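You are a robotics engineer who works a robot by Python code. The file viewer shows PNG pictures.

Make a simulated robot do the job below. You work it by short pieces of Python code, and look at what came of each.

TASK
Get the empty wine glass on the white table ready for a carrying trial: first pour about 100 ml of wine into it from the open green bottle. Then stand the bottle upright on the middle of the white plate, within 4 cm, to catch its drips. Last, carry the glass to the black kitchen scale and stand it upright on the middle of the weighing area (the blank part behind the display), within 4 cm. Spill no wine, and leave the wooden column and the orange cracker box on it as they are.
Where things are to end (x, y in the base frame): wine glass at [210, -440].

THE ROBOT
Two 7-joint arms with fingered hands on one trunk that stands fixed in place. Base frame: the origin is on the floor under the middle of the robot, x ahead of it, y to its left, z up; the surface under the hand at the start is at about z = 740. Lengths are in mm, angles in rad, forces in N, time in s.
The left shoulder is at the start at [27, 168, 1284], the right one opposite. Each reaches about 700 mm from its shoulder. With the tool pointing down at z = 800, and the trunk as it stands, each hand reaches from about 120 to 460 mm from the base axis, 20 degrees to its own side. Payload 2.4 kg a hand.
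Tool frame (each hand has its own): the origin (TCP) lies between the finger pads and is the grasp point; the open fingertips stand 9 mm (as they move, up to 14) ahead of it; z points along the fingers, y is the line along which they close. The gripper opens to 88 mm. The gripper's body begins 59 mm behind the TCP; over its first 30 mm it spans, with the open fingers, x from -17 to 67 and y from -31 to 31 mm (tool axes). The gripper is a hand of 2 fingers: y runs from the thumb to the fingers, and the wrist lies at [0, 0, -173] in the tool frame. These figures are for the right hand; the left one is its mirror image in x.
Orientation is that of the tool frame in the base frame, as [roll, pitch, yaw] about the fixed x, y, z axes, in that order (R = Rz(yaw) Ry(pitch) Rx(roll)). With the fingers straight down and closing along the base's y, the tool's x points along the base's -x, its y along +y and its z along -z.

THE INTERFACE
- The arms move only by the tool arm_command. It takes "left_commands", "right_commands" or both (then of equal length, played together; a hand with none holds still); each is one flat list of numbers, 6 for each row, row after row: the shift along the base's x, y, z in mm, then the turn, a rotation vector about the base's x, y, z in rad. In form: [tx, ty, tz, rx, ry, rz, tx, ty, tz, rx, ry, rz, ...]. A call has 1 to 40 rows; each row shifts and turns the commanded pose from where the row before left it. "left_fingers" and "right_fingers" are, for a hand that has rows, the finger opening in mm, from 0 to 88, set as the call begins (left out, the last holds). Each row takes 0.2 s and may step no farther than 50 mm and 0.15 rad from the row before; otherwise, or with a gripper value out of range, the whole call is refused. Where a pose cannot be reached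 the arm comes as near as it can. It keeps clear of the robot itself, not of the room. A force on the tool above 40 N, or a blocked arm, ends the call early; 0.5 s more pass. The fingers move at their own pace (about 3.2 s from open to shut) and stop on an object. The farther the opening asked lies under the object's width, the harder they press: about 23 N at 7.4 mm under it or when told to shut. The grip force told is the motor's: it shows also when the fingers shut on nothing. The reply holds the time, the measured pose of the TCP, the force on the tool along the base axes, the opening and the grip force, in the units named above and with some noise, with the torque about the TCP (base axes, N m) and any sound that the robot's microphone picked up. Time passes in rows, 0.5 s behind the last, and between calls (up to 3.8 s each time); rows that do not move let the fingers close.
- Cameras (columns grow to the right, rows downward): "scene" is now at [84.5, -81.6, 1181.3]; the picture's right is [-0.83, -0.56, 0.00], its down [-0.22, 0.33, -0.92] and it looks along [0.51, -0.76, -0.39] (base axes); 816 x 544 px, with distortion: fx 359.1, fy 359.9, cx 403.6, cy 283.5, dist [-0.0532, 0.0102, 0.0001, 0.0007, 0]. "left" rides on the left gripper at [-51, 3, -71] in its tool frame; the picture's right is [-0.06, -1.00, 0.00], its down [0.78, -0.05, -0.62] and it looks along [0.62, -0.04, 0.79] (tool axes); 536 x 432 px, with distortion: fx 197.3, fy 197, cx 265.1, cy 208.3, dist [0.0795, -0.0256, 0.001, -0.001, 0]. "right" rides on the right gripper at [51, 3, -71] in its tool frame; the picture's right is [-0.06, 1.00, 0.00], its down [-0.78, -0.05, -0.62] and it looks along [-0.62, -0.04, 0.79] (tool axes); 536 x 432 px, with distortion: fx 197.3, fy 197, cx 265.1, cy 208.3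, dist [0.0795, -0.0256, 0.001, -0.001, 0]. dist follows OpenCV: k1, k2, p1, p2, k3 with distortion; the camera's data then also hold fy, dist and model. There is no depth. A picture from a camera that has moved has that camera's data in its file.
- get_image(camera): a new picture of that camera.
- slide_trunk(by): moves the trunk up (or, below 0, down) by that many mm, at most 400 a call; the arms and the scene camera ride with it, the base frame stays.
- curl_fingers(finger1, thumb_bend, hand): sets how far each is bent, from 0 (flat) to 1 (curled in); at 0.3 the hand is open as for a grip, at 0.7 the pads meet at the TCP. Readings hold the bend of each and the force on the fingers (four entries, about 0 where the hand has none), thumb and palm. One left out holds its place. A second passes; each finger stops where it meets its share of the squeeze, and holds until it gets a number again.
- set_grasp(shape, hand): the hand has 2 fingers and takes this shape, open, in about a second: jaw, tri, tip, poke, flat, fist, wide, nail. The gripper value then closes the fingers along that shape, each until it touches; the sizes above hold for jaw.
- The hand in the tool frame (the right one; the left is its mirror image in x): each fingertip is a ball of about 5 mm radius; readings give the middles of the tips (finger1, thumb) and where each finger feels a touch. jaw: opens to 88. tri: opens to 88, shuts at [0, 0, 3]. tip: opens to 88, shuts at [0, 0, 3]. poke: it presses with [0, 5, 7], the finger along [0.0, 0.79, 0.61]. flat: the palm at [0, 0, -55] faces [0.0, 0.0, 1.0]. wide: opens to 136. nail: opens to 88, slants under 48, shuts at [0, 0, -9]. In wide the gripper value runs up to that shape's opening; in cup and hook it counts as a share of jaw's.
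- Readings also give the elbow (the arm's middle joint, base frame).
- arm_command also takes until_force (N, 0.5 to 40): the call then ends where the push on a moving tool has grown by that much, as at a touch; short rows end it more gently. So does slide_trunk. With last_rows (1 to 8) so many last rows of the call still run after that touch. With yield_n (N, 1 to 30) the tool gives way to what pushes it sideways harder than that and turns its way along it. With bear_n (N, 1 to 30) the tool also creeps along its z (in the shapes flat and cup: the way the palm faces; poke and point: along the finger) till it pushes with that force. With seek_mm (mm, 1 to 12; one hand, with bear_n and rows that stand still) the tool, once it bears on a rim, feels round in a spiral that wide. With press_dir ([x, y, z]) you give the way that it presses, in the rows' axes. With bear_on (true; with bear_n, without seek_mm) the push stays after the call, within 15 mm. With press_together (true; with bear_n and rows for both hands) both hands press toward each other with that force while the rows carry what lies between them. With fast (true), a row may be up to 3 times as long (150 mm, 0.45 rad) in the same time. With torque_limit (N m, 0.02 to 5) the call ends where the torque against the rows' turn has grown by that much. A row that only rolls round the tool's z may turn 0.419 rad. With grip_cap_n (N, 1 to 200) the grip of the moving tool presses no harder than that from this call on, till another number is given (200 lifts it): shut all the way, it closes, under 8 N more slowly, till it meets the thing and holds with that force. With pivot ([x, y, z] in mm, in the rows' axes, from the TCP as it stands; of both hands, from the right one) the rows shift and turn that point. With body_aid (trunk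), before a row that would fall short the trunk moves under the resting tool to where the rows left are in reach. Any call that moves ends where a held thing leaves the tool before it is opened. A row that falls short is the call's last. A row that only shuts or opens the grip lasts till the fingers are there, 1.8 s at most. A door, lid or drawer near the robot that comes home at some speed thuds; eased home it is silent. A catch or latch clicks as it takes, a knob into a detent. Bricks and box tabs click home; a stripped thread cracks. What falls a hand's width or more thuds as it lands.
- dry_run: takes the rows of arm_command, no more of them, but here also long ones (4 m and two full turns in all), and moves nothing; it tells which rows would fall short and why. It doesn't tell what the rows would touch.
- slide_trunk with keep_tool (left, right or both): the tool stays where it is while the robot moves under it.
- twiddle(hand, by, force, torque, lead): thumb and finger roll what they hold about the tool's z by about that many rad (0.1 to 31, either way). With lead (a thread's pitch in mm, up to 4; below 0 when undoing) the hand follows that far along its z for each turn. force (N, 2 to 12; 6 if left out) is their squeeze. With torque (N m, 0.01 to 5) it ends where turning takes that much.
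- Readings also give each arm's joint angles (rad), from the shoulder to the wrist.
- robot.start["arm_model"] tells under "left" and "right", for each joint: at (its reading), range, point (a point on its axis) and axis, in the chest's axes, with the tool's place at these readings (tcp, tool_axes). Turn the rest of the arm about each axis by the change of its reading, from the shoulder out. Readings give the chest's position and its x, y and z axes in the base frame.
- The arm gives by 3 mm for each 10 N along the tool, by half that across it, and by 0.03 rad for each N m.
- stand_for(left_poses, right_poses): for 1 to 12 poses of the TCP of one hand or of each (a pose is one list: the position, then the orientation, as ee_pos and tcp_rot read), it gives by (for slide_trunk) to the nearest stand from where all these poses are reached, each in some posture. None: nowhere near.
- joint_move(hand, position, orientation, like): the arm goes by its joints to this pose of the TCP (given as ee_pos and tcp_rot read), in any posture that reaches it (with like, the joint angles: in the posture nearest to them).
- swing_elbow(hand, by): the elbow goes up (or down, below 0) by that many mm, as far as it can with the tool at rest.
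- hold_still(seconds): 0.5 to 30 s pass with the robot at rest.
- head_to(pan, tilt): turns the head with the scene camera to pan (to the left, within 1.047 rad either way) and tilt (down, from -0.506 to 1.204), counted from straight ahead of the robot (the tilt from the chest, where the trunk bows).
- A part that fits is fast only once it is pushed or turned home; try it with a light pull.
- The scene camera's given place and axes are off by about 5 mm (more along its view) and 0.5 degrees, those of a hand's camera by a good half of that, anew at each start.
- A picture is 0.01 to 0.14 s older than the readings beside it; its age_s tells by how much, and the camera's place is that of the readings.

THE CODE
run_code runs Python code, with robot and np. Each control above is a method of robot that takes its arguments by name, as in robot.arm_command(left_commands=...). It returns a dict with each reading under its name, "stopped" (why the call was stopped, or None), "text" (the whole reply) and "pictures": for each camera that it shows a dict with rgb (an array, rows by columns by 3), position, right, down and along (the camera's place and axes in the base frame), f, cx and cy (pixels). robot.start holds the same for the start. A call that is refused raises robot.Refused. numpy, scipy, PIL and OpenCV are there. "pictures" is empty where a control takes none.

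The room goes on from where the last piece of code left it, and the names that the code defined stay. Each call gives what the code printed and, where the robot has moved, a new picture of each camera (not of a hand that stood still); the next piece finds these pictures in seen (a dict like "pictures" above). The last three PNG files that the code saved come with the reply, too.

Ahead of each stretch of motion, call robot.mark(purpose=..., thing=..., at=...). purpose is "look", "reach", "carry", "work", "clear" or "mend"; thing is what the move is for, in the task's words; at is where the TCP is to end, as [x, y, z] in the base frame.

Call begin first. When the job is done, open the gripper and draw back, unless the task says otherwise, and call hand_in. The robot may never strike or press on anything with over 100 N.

Request:
begin()

```text
The code runs in /workdir/runs/start0.
clock: 0.0
left_ee_pos: [384.6, -35.7, 1236.5]
left_tcp_rot: [-3.141, -0.004, 3.142]
left_ft_force: [0.5, 0.0, 0.5]
left_moment: [-0.01, 0.0, 0.0]
left_gripper_width: 88.0
left_grip_force: 0.2
left_shape: jaw
left_bend: [0.3, 0.3]
left_finger forces: [0.1, 0.0, 0.1, 0.0, 0.0, 0.1]
left_fingertips: [[-0.3, 48.7, 2.6], [0.2, -49.0, 3.1]]
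left_joint angles: [1.7, 0.162, -1.234, 1.452, -1.508, 1.932, -0.251]
left_elbow: [294.7, 183.2, 1320.2]
right_ee_pos: [254.8, -371.5, 1209.8]
right_tcp_rot: [-3.14, -0.002, -3.141]
right_ft_force: [0.2, -0.2, 0.1]
right_moment: [-0.03, 0.01, 0.01]
right_gripper_width: 87.9
right_grip_force: 0.1
right_shape: jaw
right_bend: [0.3, 0.3]
right_finger forces: [0.0, 0.1, 0.0, 0.1, 0.0, 0.0]
right_fingertips: [[-0.5, 49.3, 4.1], [0.2, -48.9, 3.2]]
right_joint angles: [-0.541, 1.466, 1.03, 2.049, 1.707, -2.018, -1.14]
right_elbow: [35.2, -439.4, 1271.5]
trunk travel left (down, up): [-513.0, 337.0]
chest position: [10.5, -2.5, 1283.9]
chest axes: [[0.9996, 0.0002, -0.0294], [-0.0002, 1.0, 0.0018], [0.0294, -0.0017, 0.9996]]
head pan, tilt: [-0.977, 0.401]
at 0 s; pictures: scene, right, left
```

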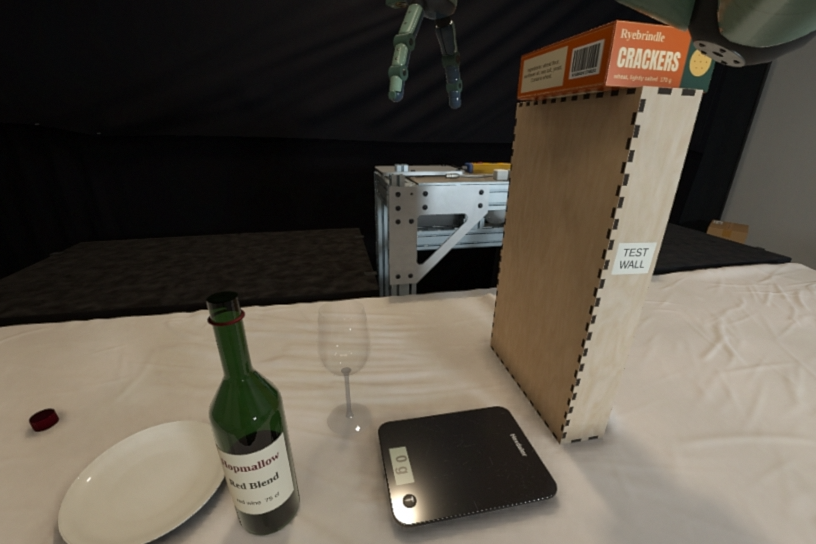

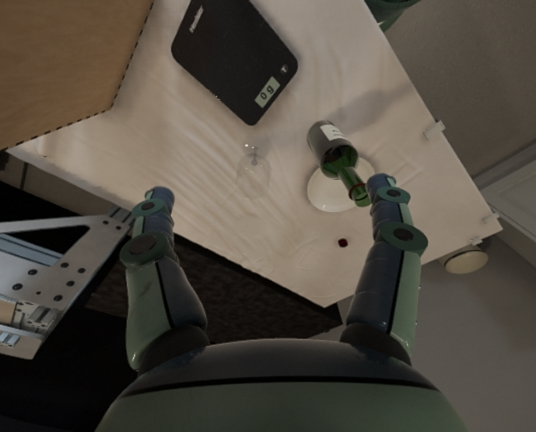

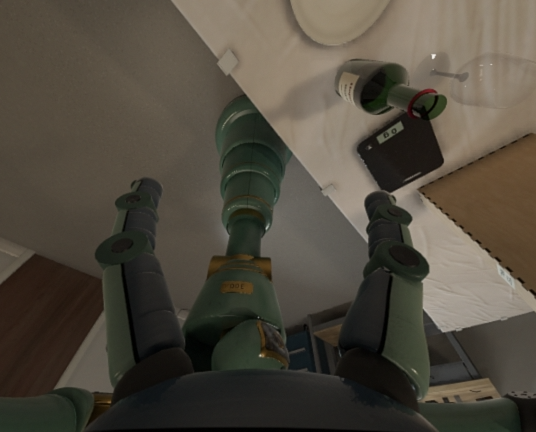

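```python
import numpy as np, cv2, json
from PIL import Image
s=robot.start
print(s.keys())
for k,v in s['pictures'].items():
    print(k,{a:(b if a!='rgb' else b.shape) for a,b in v.items()})
print(s['arm_model'])
print(s['text'])
P0=s['pictures']
for k in P0:
    im=Image.fromarray(P0[k]['rgb']); im.resize((im.width*2,im.height*2),Image.LANCZOS).save(k+'0.png')
```

```text
dict_keys(['stopped', 'text', 'clock', 'left_ee_pos', 'left_tcp_rot', 'left_ft_force', 'left_moment', 'left_gripper_width', 'left_grip_force', 'left_shape', 'left_bend', 'left_finger forces', 'left_fingertips', 'left_joint angles', 'left_elbow', 'right_ee_pos', 'right_tcp_rot', 'right_ft_force', 'right_moment', 'right_gripper_width', 'right_grip_force', 'right_shape', 'right_bend', 'right_finger forces', 'right_fingertips', 'right_joint angles', 'right_elbow', 'trunk travel left (down, up)', 'chest position', 'chest axes', 'head pan, tilt', 'pictures', 'arm_model'])
scene {'position': array([  84.5,  -81.6, 1181.3]), 'right': array([-0.8293, -0.5587,  0.0013]), 'down': array([-0.221 ,  0.3259, -0.9192]), 'along': array([ 0.5132, -0.7626, -0.3938]), 'f': 359.1, 'cx': 403.6, 'cy': 283.5, 'fy': 359.9, 'dist': array([-0.0532,  0.0102,  0.0001,  0.0007,  0.    ]), 'model': 'radial', 'age_s': 0.021, 'rgb': (544, 816, 3)}
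right {'position': array([ 204.1, -369.3, 1279.5]), 'right': array([6.050e-02, 9.982e-01, 9.000e-04]), 'down': array([ 0.7847, -0.0482,  0.618 ]), 'along': array([ 0.6169, -0.0367, -0.7862]), 'f': 197.3, 'cx': 265.1, 'cy': 208.3, 'fy': 197.0, 'dist': array([ 0.0795, -0.0256,  0.001 , -0.001 ,  0.    ]), 'model': 'radial', 'age_s': 0.016, 'rgb': (432, 536, 3)}
left {'position': array([ 435. ,  -32. , 1307.3]), 'right': array([ 6.200e-02, -9.981e-01, -3.000e-04]), 'down': array([-0.7833, -0.0489,  0.6197]), 'along': array([-0.6186, -0.0382, -0.7848]), 'f': 197.3, 'cx': 265.1, 'cy': 208.3, 'fy': 197.0, 'dist': array([ 0.0795, -0.0256,  0.001 , -0.001 ,  0.    ]), 'model': 'radial', 'age_s': 0.042, 'rgb': (432, 536, 3)}
{'left': {'at': [1.7003, 0.16214, -1.23395, 1.45281, -1.50814, 1.93156, -0.2515], 'range': [[-1.15192, 2.96706], [-0.40143, 2.56563], [-2.56563, 2.56563], [0.03491, 2.51327], [-2.86234, 2.86234], [-2.00713, 2.00713], [-3.00197, 3.00197]], 'point': [[16.4, 106.0, 0.1], [16.5, 170.1, 0.0], [95.8, 183.2, 10.6], [283.9, 188.2, 44.8], [328.0, 123.3, 76.1], [365.6, -30.3, 137.6], [367.4, -30.5, 82.6]], 'axis': [[-0.0001, -1.0, 0.0018], [-0.1319, 0.0017, 0.9913], [-0.9783, -0.1616, -0.1299], [0.1774, -0.3278, -0.9279], [-0.2219, 0.9053, -0.3622], [0.968, 0.2491, 0.0297], [-0.0312, 0.0024, 0.9995]], 'slides': [False, False, False, False, False, False, False], 'tcp': [371.0, -30.7, -35.4], 'tool_axes': [[-0.9995, -0.0003, -0.0312], [-0.0002, 1.0, -0.0024], [0.0312, -0.0024, -0.9995]]}, 'right': {'at': [-0.54175, 1.46677, 1.03027, 2.04832, 1.70763, -2.01725, -1.13918], 'range': [[-1.15192, 2.96706], [-0.40143, 2.56563], [-2.56563, 2.56563], [0.03491, 2.51327], [-2.86234, 2.86234], [-2.00713, 2.00713], [-3.00197, 3.00197]], 'point': [[16.4, -101.5, 0.5], [16.4, -165.6,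 0.6], [12.1, -246.3, -6.5], [26.2, -437.0, -10.1], [100.3, -432.1, 30.0], [237.0, -367.8, 107.4], [238.7, -368.0, 52.4]], 'axis': [[-0.0001, -1.0, 0.0018], [-0.8583, 0.0009, 0.5132], [-0.0533, -0.9948, -0.0873], [-0.4732, -0.0518, 0.8794], [0.8055, 0.3788, 0.4558], [0.4179, -0.9083, 0.0162], [0.0312, -0.0035, -0.9995]], 'slides': [False, False, False, False, False, False, False], 'tcp': [242.4, -368.4, -65.6], 'tool_axes': [[-0.9995, 0.0001, -0.0312], [0.0002, 1.0, -0.0035], [0.0312, -0.0035, -0.9995]]}}
clock: 0.0
left_ee_pos: [384.6, -35.7, 1236.5]
left_tcp_rot: [-3.141, -0.004, 3.142]
left_ft_force: [0.5, 0.0, 0.5]
left_moment: [-0.01, 0.0, 0.0]
left_gripper_width: 88.0
left_grip_force: 0.2
left_shape: jaw
left_bend: [0.3, 0.3]
left_finger forces: [0.1, 0.0, 0.1, 0.0, 0.0, 0.1]
left_fingertips: [[-0.3, 48.7, 2.6], [0.2, -49.0, 3.1]]
left_joint angles: [1.7, 0.162, -1.234, 1.452, -1.508, 1.932, -0.251]
left_elbow: [294.7, 183.2, 1320.2]
right_ee_pos: [254.8, -371.5, 1209.8]
right_tcp_rot: [-3.14, -0.002, -3.141]
right_ft_force: [0.2, -0.2, 0.1]
right_moment: [-0.03, 0.01, 0.01]
right_gripper_width: 87.9
right_grip_force: 0.1
right_shape: jaw
right_bend: [0.3, 0.3]
right_finger forces: [0.0, 0.1, 0.0, 0.1, 0.0, 0.0]
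right_fingertips: [[-0.5, 49.3, 4.1], [0.2, -48.9, 3.2]]
right_joint angles: [-0.541, 1.466, 1.03, 2.049, 1.707, -2.018, -1.14]
right_elbow: [35.2, -439.4, 1271.5]
trunk travel left (down, up): [-513.0, 337.0]
chest position: [10.5, -2.5, 1283.9]
chest axes: [[0.9996, 0.0002, -0.0294], [-0.0002, 1.0, 0.0018], [0.0294, -0.0017, 0.9996]]
head pan, tilt: [-0.977, 0.401]
at 0 s; pictures: scene0.png, right0.png, left0.png
```

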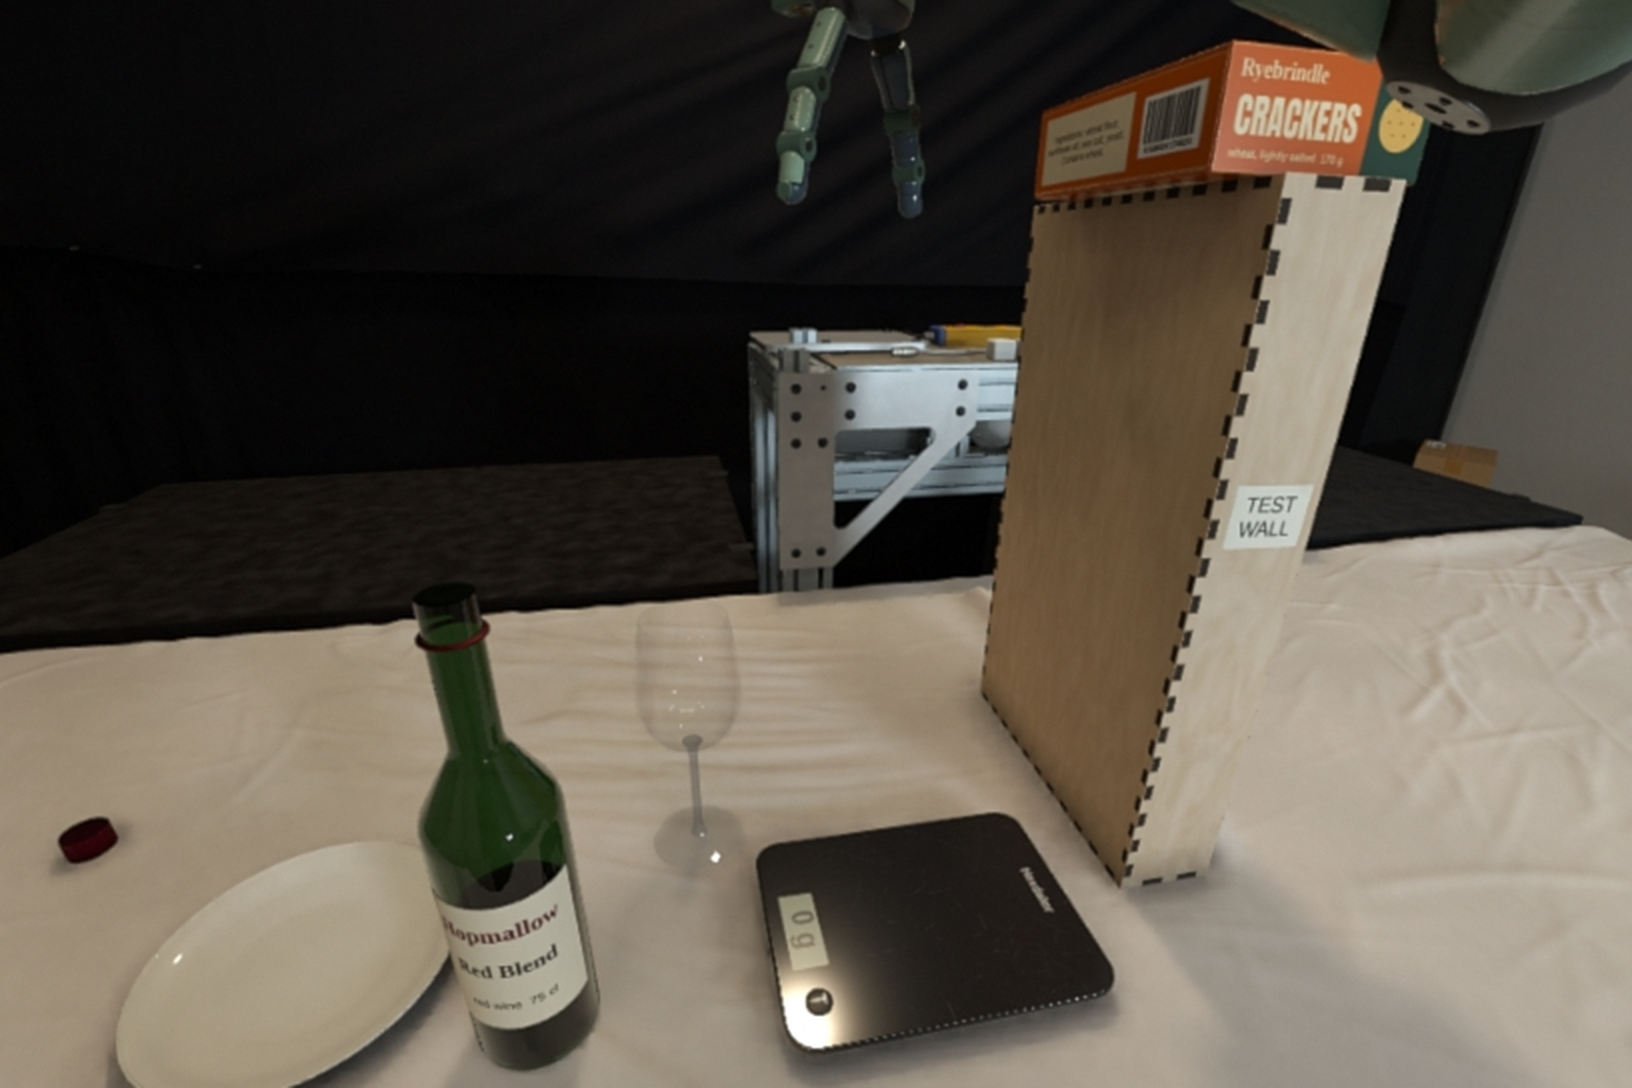

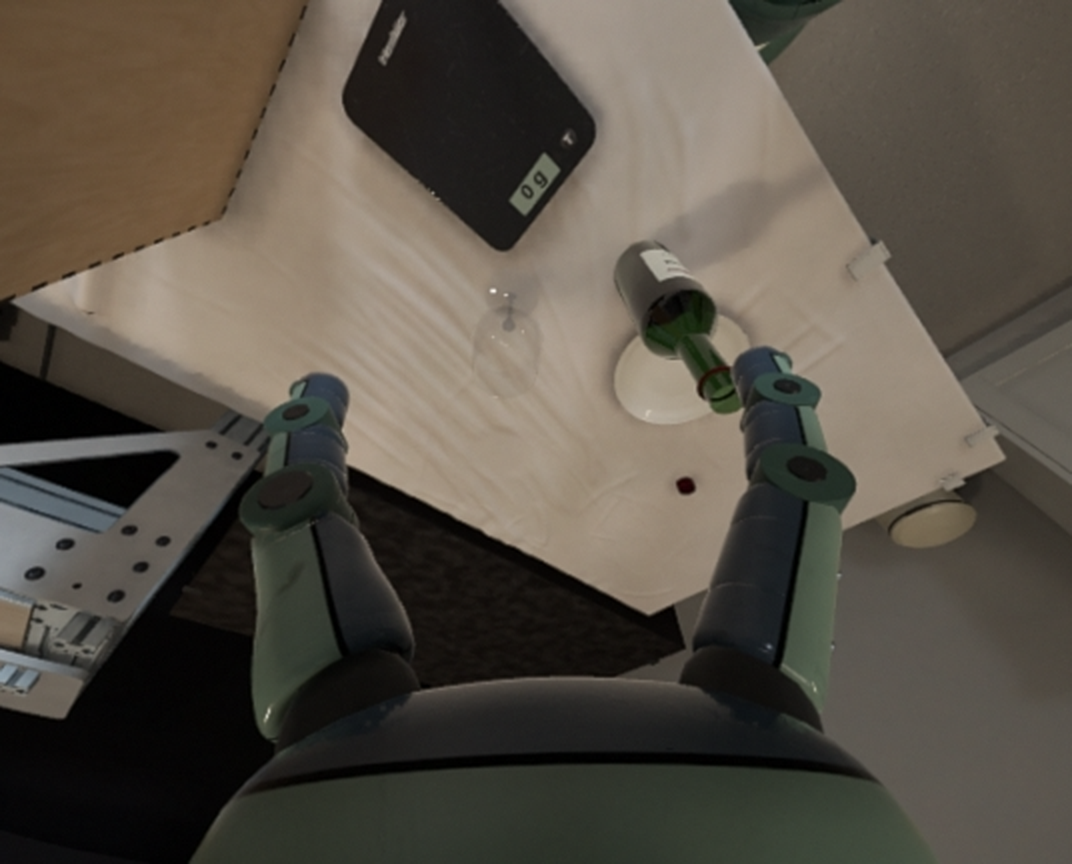

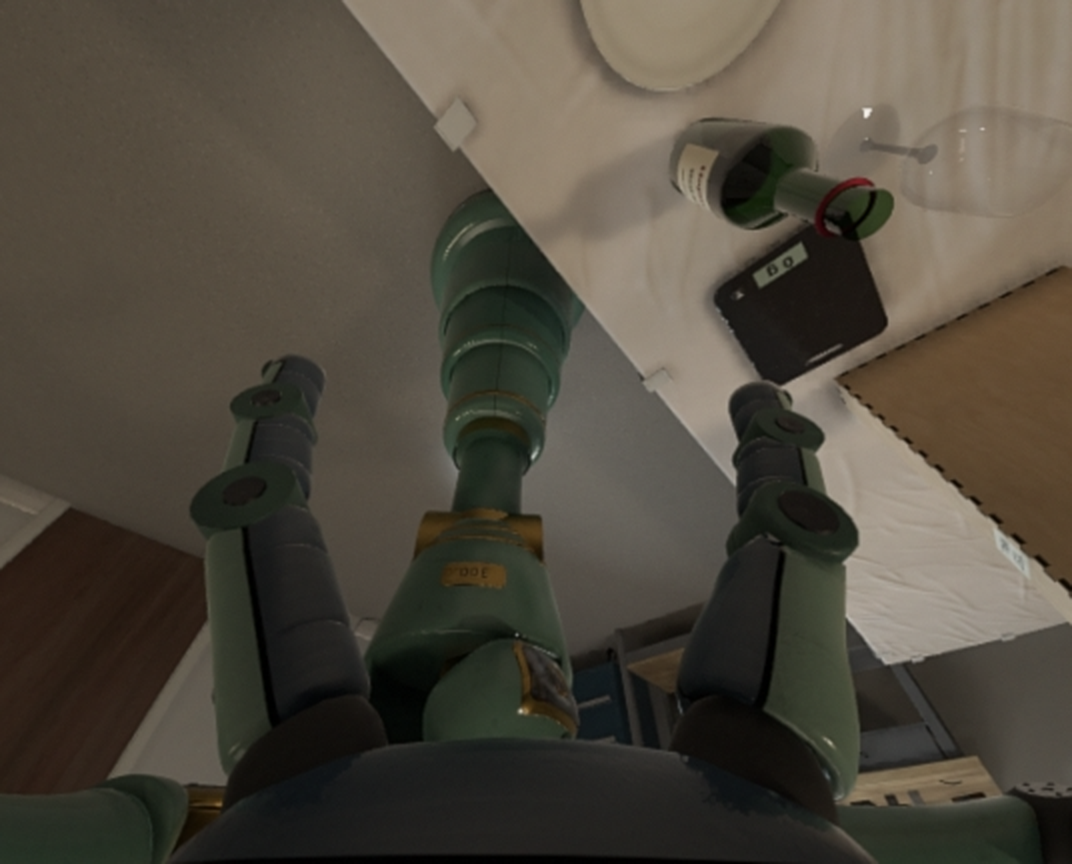

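```python
from scipy.spatial.transform import Rotation as Rot
from scipy.optimize import least_squares
def Kof(p): return np.array([[p['f'],0,p['cx']],[0,p.get('fy',p['f']),p['cy']],[0,0,1.]])
def Rof(p): return np.array([p['right'],p['down'],p['along']])
def ray(p,u,v):
    n=cv2.undistortPointsIter(np.array([[[u,v]]],float),Kof(p),np.array(p['dist'],float),None,None,(3,100,1e-9))[0,0]
    d=Rof(p).T@np.array([n[0],n[1],1.]); return np.array(p['position'],float),d/np.linalg.norm(d)
def onz(p,u,v,z):
    o,d=ray(p,u,v); return o+d*(z-o[2])/d[2]
def proj(p,X):
    X=np.atleast_2d(np.array(X,float)); c=(X-p['position'])@Rof(p).T
    return cv2.projectPoints(c,np.zeros(3),np.zeros(3),Kof(p),np.array(p['dist'],float))[0][:,0]
def tri(obs):
    A=np.zeros((3,3));b=np.zeros(3);rs=[ray(*o) for o in obs]
    for o,d in rs:
        M=np.eye(3)-np.outer(d,d);A+=M;b+=M@o
    X=np.linalg.solve(A,b)
    return X.round(1),[round(float(np.linalg.norm(np.cross(X-o,d))),1) for o,d in rs]
def crop(p,box,name,sc=6,pts=None,gain=1,grid=10,stretch=False):
    x0,y0,x1,y1=box
    a=p['rgb'][y0:y1,x0:x1].astype(float)*gain
    if stretch:
        lo,hi=np.percentile(a,[1,99.5]); a=(a-lo)/(hi-lo)*255
    a=cv2.resize(np.clip(a,0,255).astype(np.uint8),None,fx=sc,fy=sc,interpolation=cv2.INTER_CUBIC)
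    if grid:
        for x in range((x0//grid+1)*grid,x1,grid):
            X=int((x-x0+.5)*sc); cv2.line(a,(X,0),(X,8),(255,255,0),1); 
            if x%(2*grid)==0: cv2.putText(a,str(x),(X-14,22),0,0.45,(255,255,0),1)
        for y in range((y0//grid+1)*grid,y1,grid):
            Y=int((y-y0+.5)*sc); cv2.line(a,(0,Y),(8,Y),(255,255,0),1); 
            if y%(2*grid)==0: cv2.putText(a,str(y),(10,Y+5),0,0.45,(255,255,0),1)
    if pts is not None:
        for u,v in pts: cv2.circle(a,(int(round((u-x0+.5)*sc)),int(round((v-y0+.5)*sc))),1,(0,255,255),-1)
    Image.fromarray(a).save(name)
crop(P0['scene'],(190,280,400,544),'a.png',5,gain=1.3)
crop(P0['right'],(220,105,390,225),'b.png',8,gain=1.4)
crop(P0['left'],(325,40,536,135),'c.png',7,gain=1.5)
```

```text
at 0 s; pictures: a.png, b.png, c.png
```

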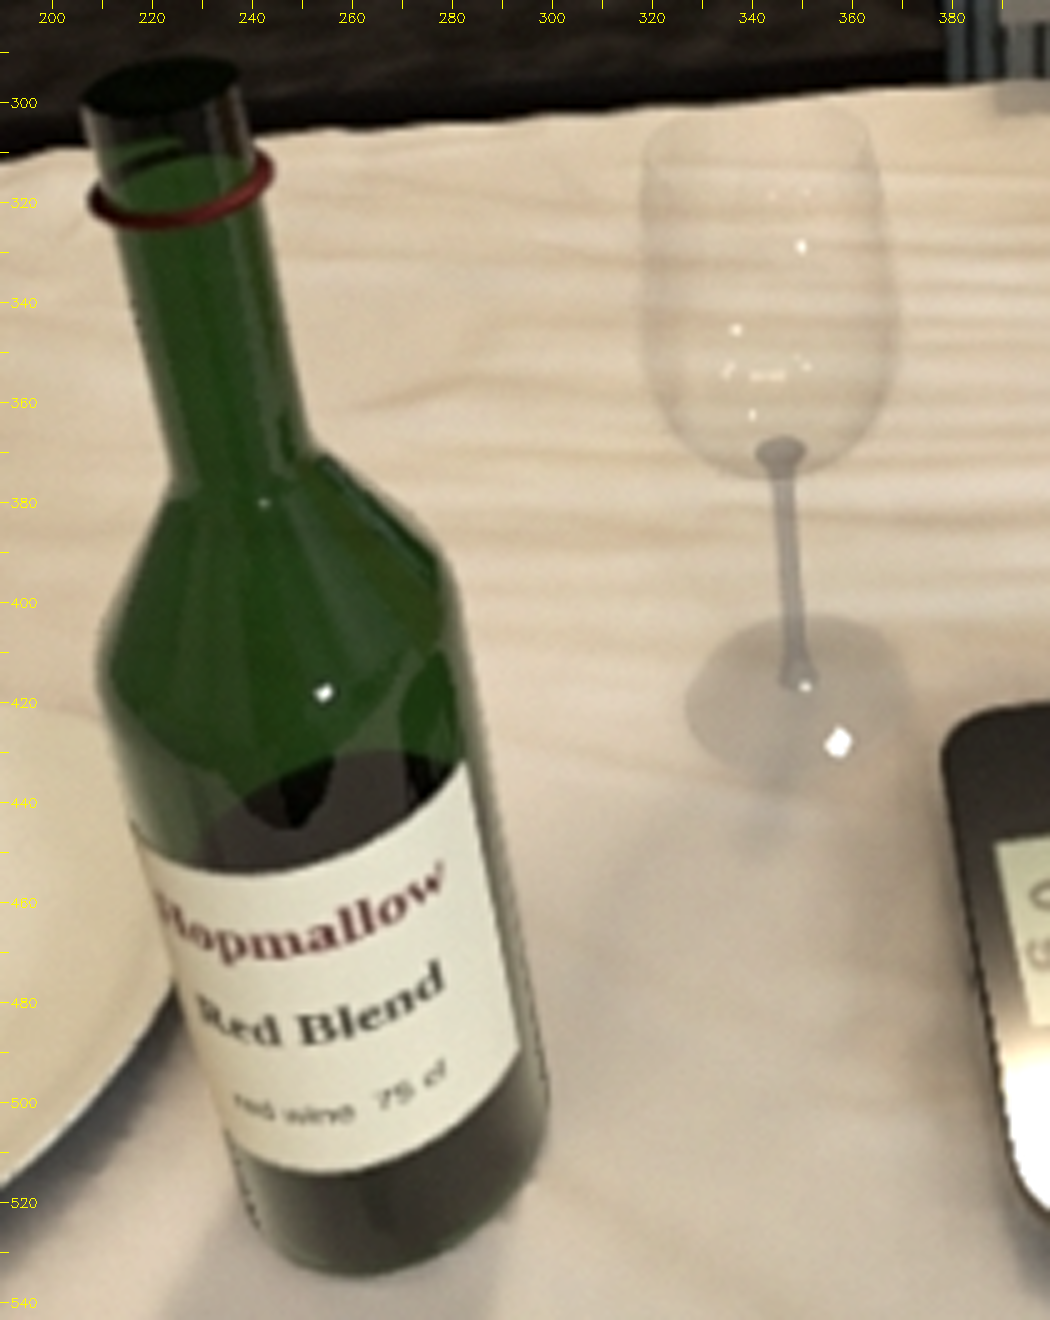

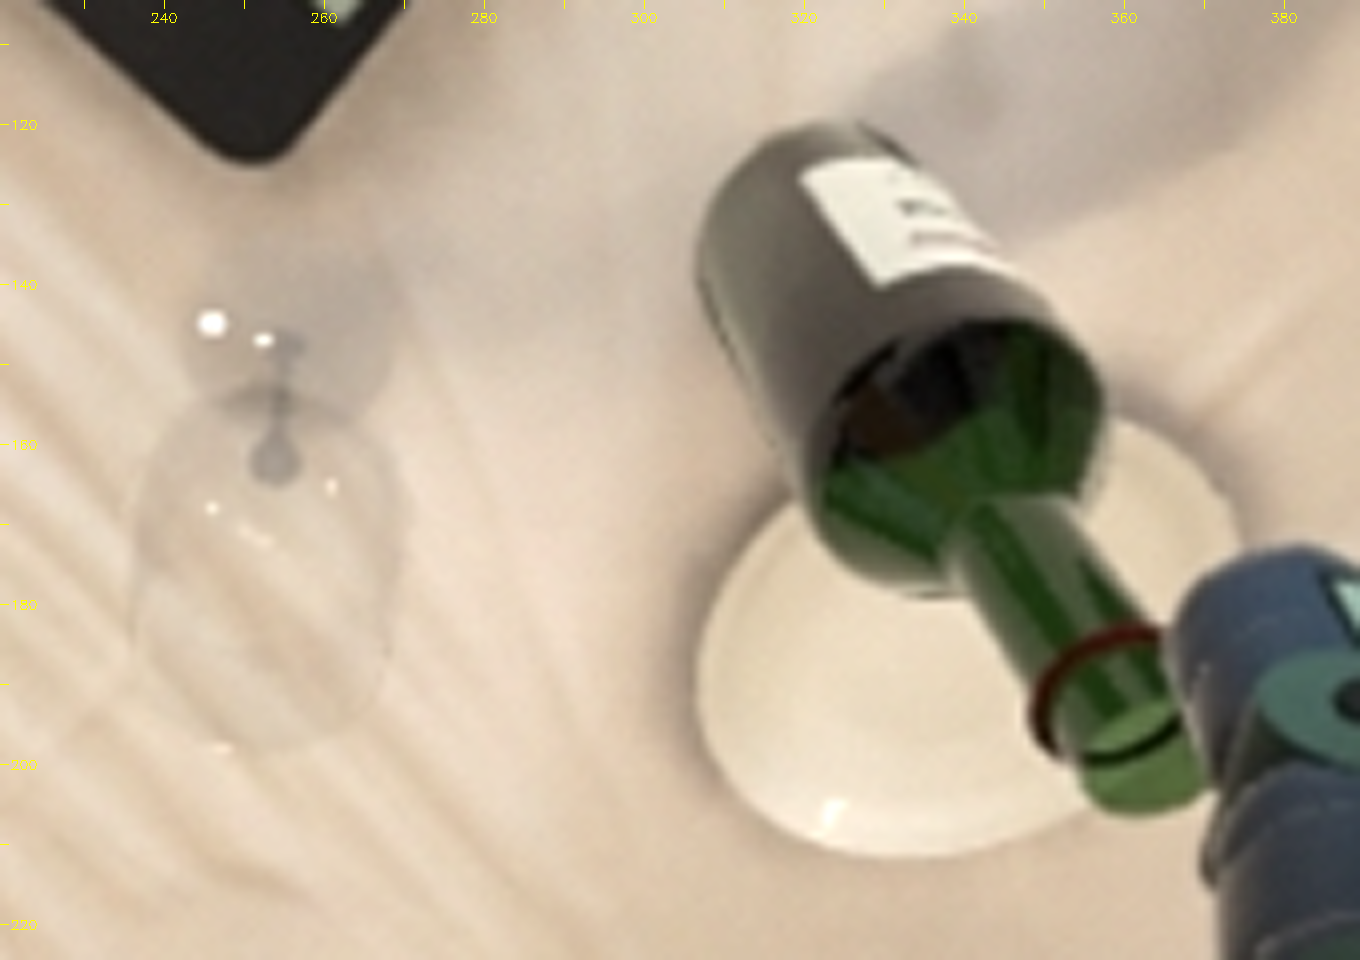

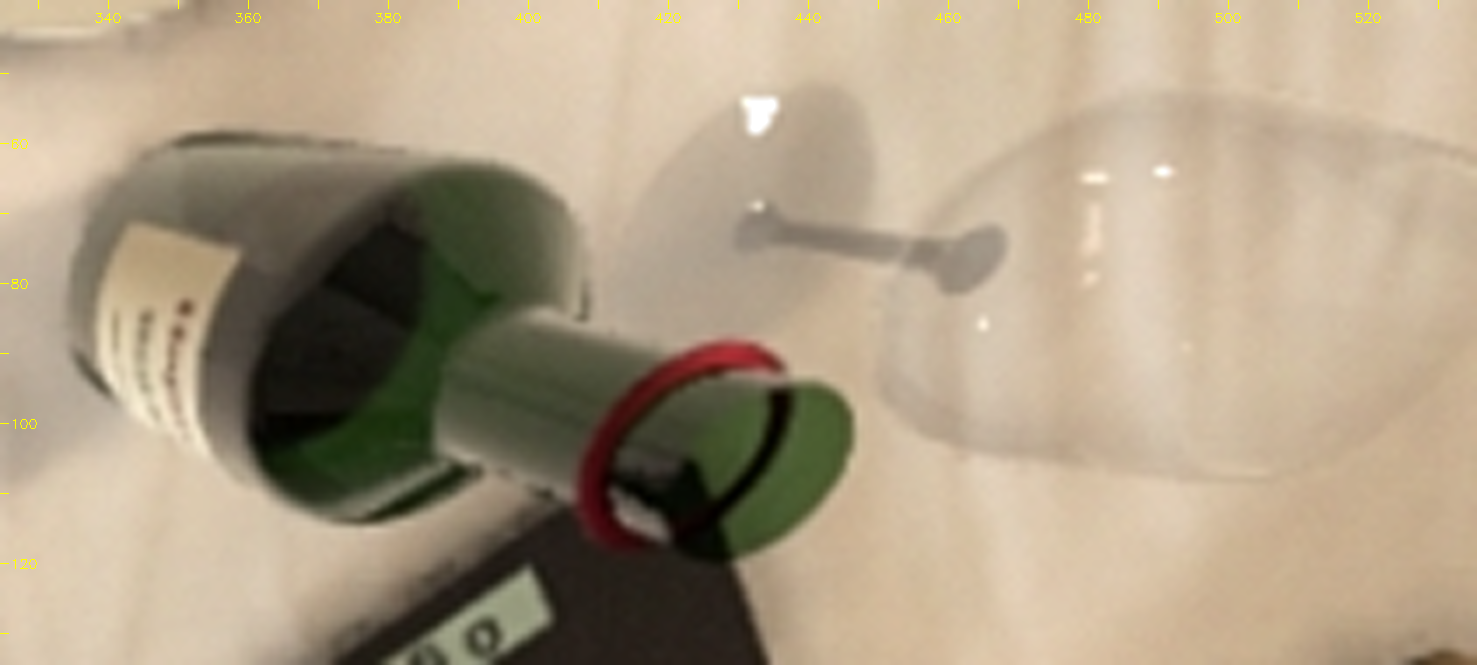

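```python
S,Rr,L=P0['scene'],P0['right'],P0['left']
print('mouth',tri([(S,221.7,297),(Rr,362.3,199.3),(L,432.7,106.7)]))
print('ring',tri([(S,225.7,316.5),(Rr,358.2,191.5),(L,422.5,103)]))
print('stem top',tri([(S,345.7,369.7),(Rr,253.8,162.3),(L,462.7,76.7)]))
print('stem bot',tri([(S,349.4,415.5),(Rr,255.2,148),(L,432.7,72)]))
print('cap',tri([(S,44,416),(Rr,342.6,242.8)]))
print('T',tri([(S,409,500.7),(Rr,284,68.5),(L,369,147)]))
print('disp',tri([(S,401.5,465),(Rr,267,92),(L,390,132.2)]))
print('col near bottom',tri([(S,560,443),(L,417.5,189.5)]))
print('col far bottom',tri([(S,491,346.5),(L,531,133),(Rr,111,109)]))
for nm,uv in dict(colA=(560,443),colB=(604,437),colC=(491,346.5),foot=(350,420),botfront=(262,535),pl1=(58,520),pl2=(180,421),pl3=(224,480),t1=(0,326),t2=(816,273)).items():
    print(nm,onz(S,*uv,740).round(0))
for nm,uv in dict(e1=(365,0),e2=(501,228),e3=(325,306)).items(): print(nm,onz(Rr,*uv,740).round(0))
for nm,uv in dict(e1=(172,0),e2=(366,238)).items(): print(nm,onz(L,*uv,740).round(0))
```

```text
mouth (array([ 389. , -234.6, 1038.4]), [2.4, 3.2, 1.2])
ring (array([ 388.7, -234. , 1018.5]), [2.2, 3.5, 1.9])
stem top (array([ 409.1, -407.8,  843.1]), [1.8, 2.5, 0.9])
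stem bot (array([ 409.4, -408.2,  752.3]), [1.5, 2.1, 1.6])
cap (array([ 793.8, -108.1,  768.1]), [4.1, 4.1])
T (array([ 241. , -330.5,  765.2]), [2.2, 2.2, 0.6])
disp (array([ 280.2, -369.4,  762.8]), [0.9, 2.0, 1.6])
col near bottom (array([ 108.3, -540.5,  754.4]), [2.1, 2.1])
col far bottom (array([ 296.5, -737.5,  752.5]), [3.2, 3.4, 1.7])
colA [ 109. -553.  740.]
colB [  53. -603.  740.]
colC [ 300. -751.  740.]
foot [ 412. -409.  740.]
botfront [ 373. -206.  740.]
pl1 [599. -66. 740.]
pl2 [ 644. -243.  740.]
pl3 [ 480. -223.  740.]
t1 [1360. -129.  740.]
t2 [ -506. -1842.   740.]
e1 [ 150. -181.  740.]
e2 [767. 438. 740.]
e3 [1329. -107.  740.]
e1 [491. 152. 740.]
e2 [-140. -479.  740.]
at 0 s; pictures: none, as the robot has not moved
```

```python
def avg(cam,n=6):
    ps=[robot.get_image(camera=cam)['pictures'][cam] for i in range(n)]
    p=dict(ps[-1]); p['rgb']=np.mean([q['rgb'].astype(float) for q in ps],0)
    for k in ['position','right','down','along']: p[k]=np.mean([q[k] for q in ps],0)
    return p
S=avg('scene');Rr=avg('right');L=avg('left')
print(S['position'],Rr['position'],L['position'])
def circ(c,r,z,n=60): 
    t=np.linspace(0,2*np.pi,n,endpoint=False); return np.c_[c[0]+r*np.cos(t),c[1]+r*np.sin(t),np.full(n,z)]
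def rz(p,u,v,c):
    o,d=ray(p,u,v); t=((np.array(c[:2])-o[:2])@d[:2])/(d[:2]@d[:2]); X=o+t*d
    return round(float(np.cross(d[:2]/np.linalg.norm(d[:2]),X[:2]-c[:2])),1),round(float(X[2]),1)
G=np.array([409.3,-408.]);B=np.array([389,-234.3])
for uv in [(318,312),(363.5,307),(318,342),(369.5,343),(322,360),(366,360),(345.7,369.7),(349.4,415.5),(326.5,421),(373,419)]: print('G',uv,rz(S,*uv,G))
for uv in [(205.6,301),(238.5,294),(223.5,373),(251.5,368),(208.6,411),(281,395),(238,520),(299.5,501),(216,446),(289,436)]: print('B',uv,rz(S,*uv,B))
crop(S,(300,285,395,445),'a.png',8,stretch=False,gain=1.3)
p=dict(S); p['rgb']=(S['rgb']-110)*3.2; crop(p,(300,290,395,390),'b.png',12)
p=dict(Rr); p['rgb']=(Rr['rgb']-110)*4; crop(p,(220,125,290,210),'c.png',12)
```

```text
[  84.5  -81.6 1181.3] [ 204.1 -369.3 1279.5] [ 435.   -32.  1307.3]
G (318, 312) (33.4, 948.0)
G (363.5, 307) (-30.5, 949.6)
G (318, 342) (37.9, 899.9)
G (369.5, 343) (-36.7, 889.5)
G (322, 360) (35.1, 868.1)
G (366, 360) (-30.3, 859.3)
G (345.7, 369.7) (1.4, 844.1)
G (349.4, 415.5) (1.5, 752.5)
G (326.5, 421) (38.9, 750.2)
G (373, 419) (-36.8, 741.1)
B (205.6, 301) (15.0, 1040.0)
B (238.5, 294) (-13.5, 1040.6)
B (223.5, 373) (14.7, 960.2)
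B (251.5, 368) (-11.7, 956.9)
B (208.6, 411) (36.4, 923.1)
B (281, 395) (-35.5, 914.7)
B (238, 520) (39.9, 754.3)
B (299.5, 501) (-34.1, 738.9)
B (216, 446) (39.0, 876.6)
B (289, 436) (-36.1, 853.7)
at 0 s; pictures: a.png, b.png, c.png
```

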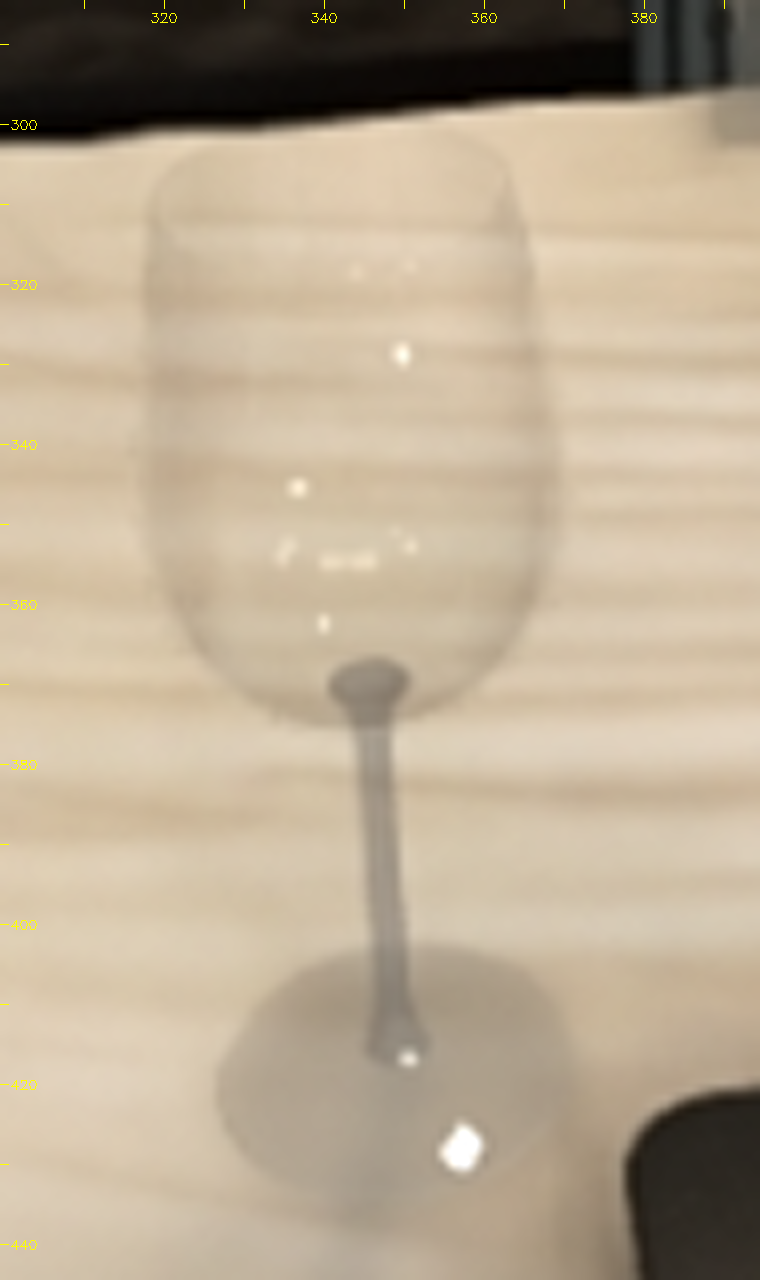

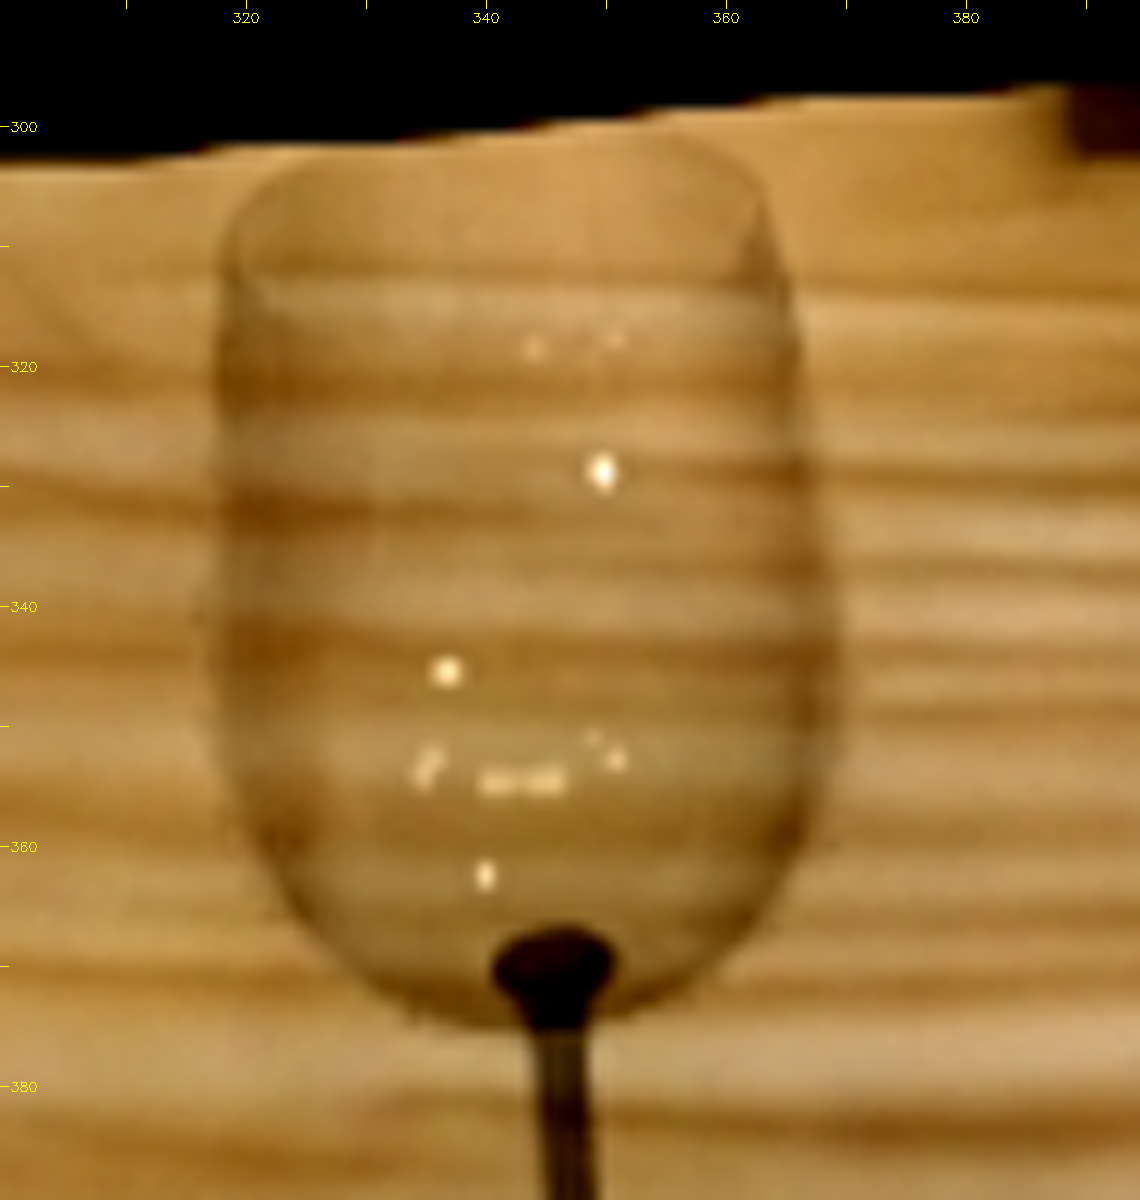

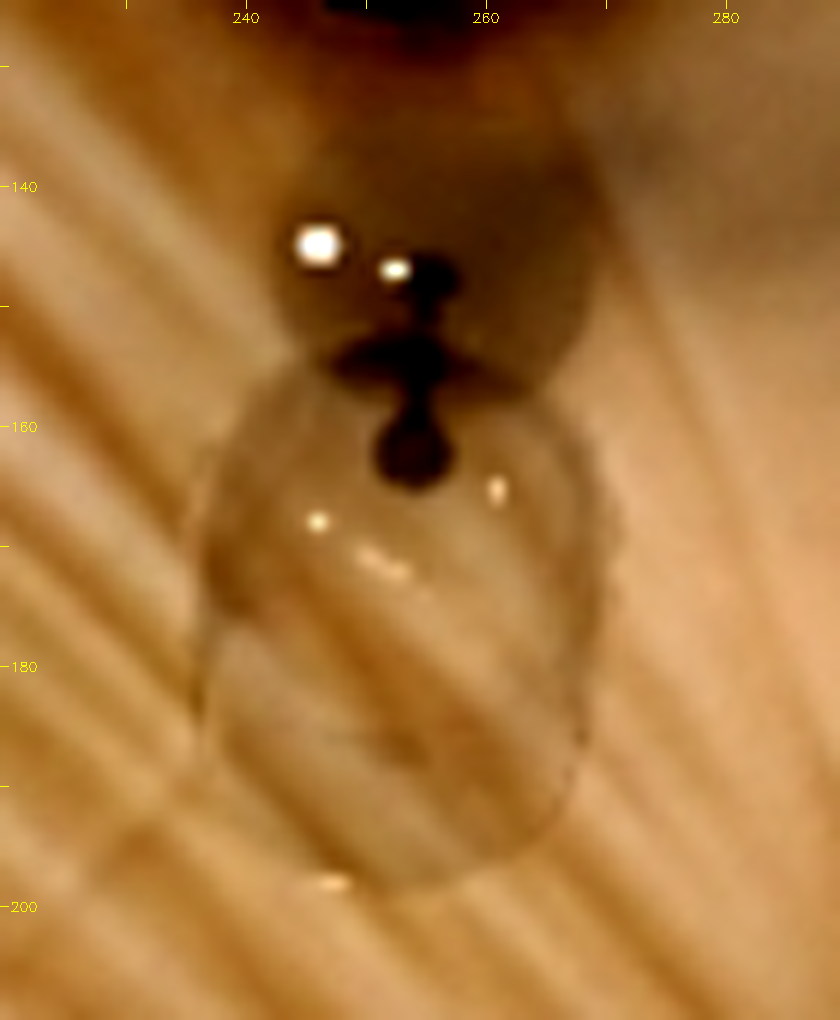

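```python
def onplane(p,u,v,p0,n):
    o,d=ray(p,u,v); n=np.array(n,float); return o+d*((np.array(p0)-o)@n)/(d@n)
tcp=np.array(s['right_ee_pos'])
pts=[]
for y in range(-60,61,10):
    for z in range(-10,91,10): pts.append(tcp+[0,y,z])
crop(S,(360,0,490,125),'a.png',9,gain=2.5,pts=proj(S,pts))
crop(S,(490,0,816,130),'b.png',4,gain=1.5)
# column
A=onz(S,560,443,742);Bc=onz(S,604,437,742);C=onz(S,491,346.5,742)
print(A,Bc,C)
n1=np.cross(C-A,[0,0,1]);n1/=np.linalg.norm(n1); n2=(C-A)/np.linalg.norm(C-A)
print('top',onplane(S,641,87,A,n2),onplane(S,703,90,A,n2),onplane(S,516,103,A,n1))
for uv in [(605,86),(616,20),(690,30),(709,90)]: print('box',onplane(S,*uv,A,n2))
# wine far edge
for z in range(800,880,10): X=onz(S,265,429.7,z); print(z,np.linalg.norm(X[:2]-B).round(1))
crop(S,(40,400,260,544),'c.png',6,gain=1.3)
```

```text
[ 109.18906438 -550.6952543   742.        ] [  52.8887649  -600.93518055  742.        ] [ 299.50741057 -747.84650969  742.        ]
top [ 109.4400045  -550.45301131 1226.13069598] [  53.3698384  -604.57988594 1226.76435037] [ 303.90342735 -752.40035457 1227.29955192]
box [ 139.64853154 -521.29145768 1225.24225168]
box [ 139.93469328 -521.0152138  1281.42209752]
box [  78.35399381 -580.46163658 1279.08929423]
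box [  47.74004833 -610.01455758 1227.11121166]
800 80.2
810 69.3
820 58.5
830 47.8
840 37.2
850 27.1
860 17.9
870 12.2
at 0 s; pictures: a.png, b.png, c.png
```

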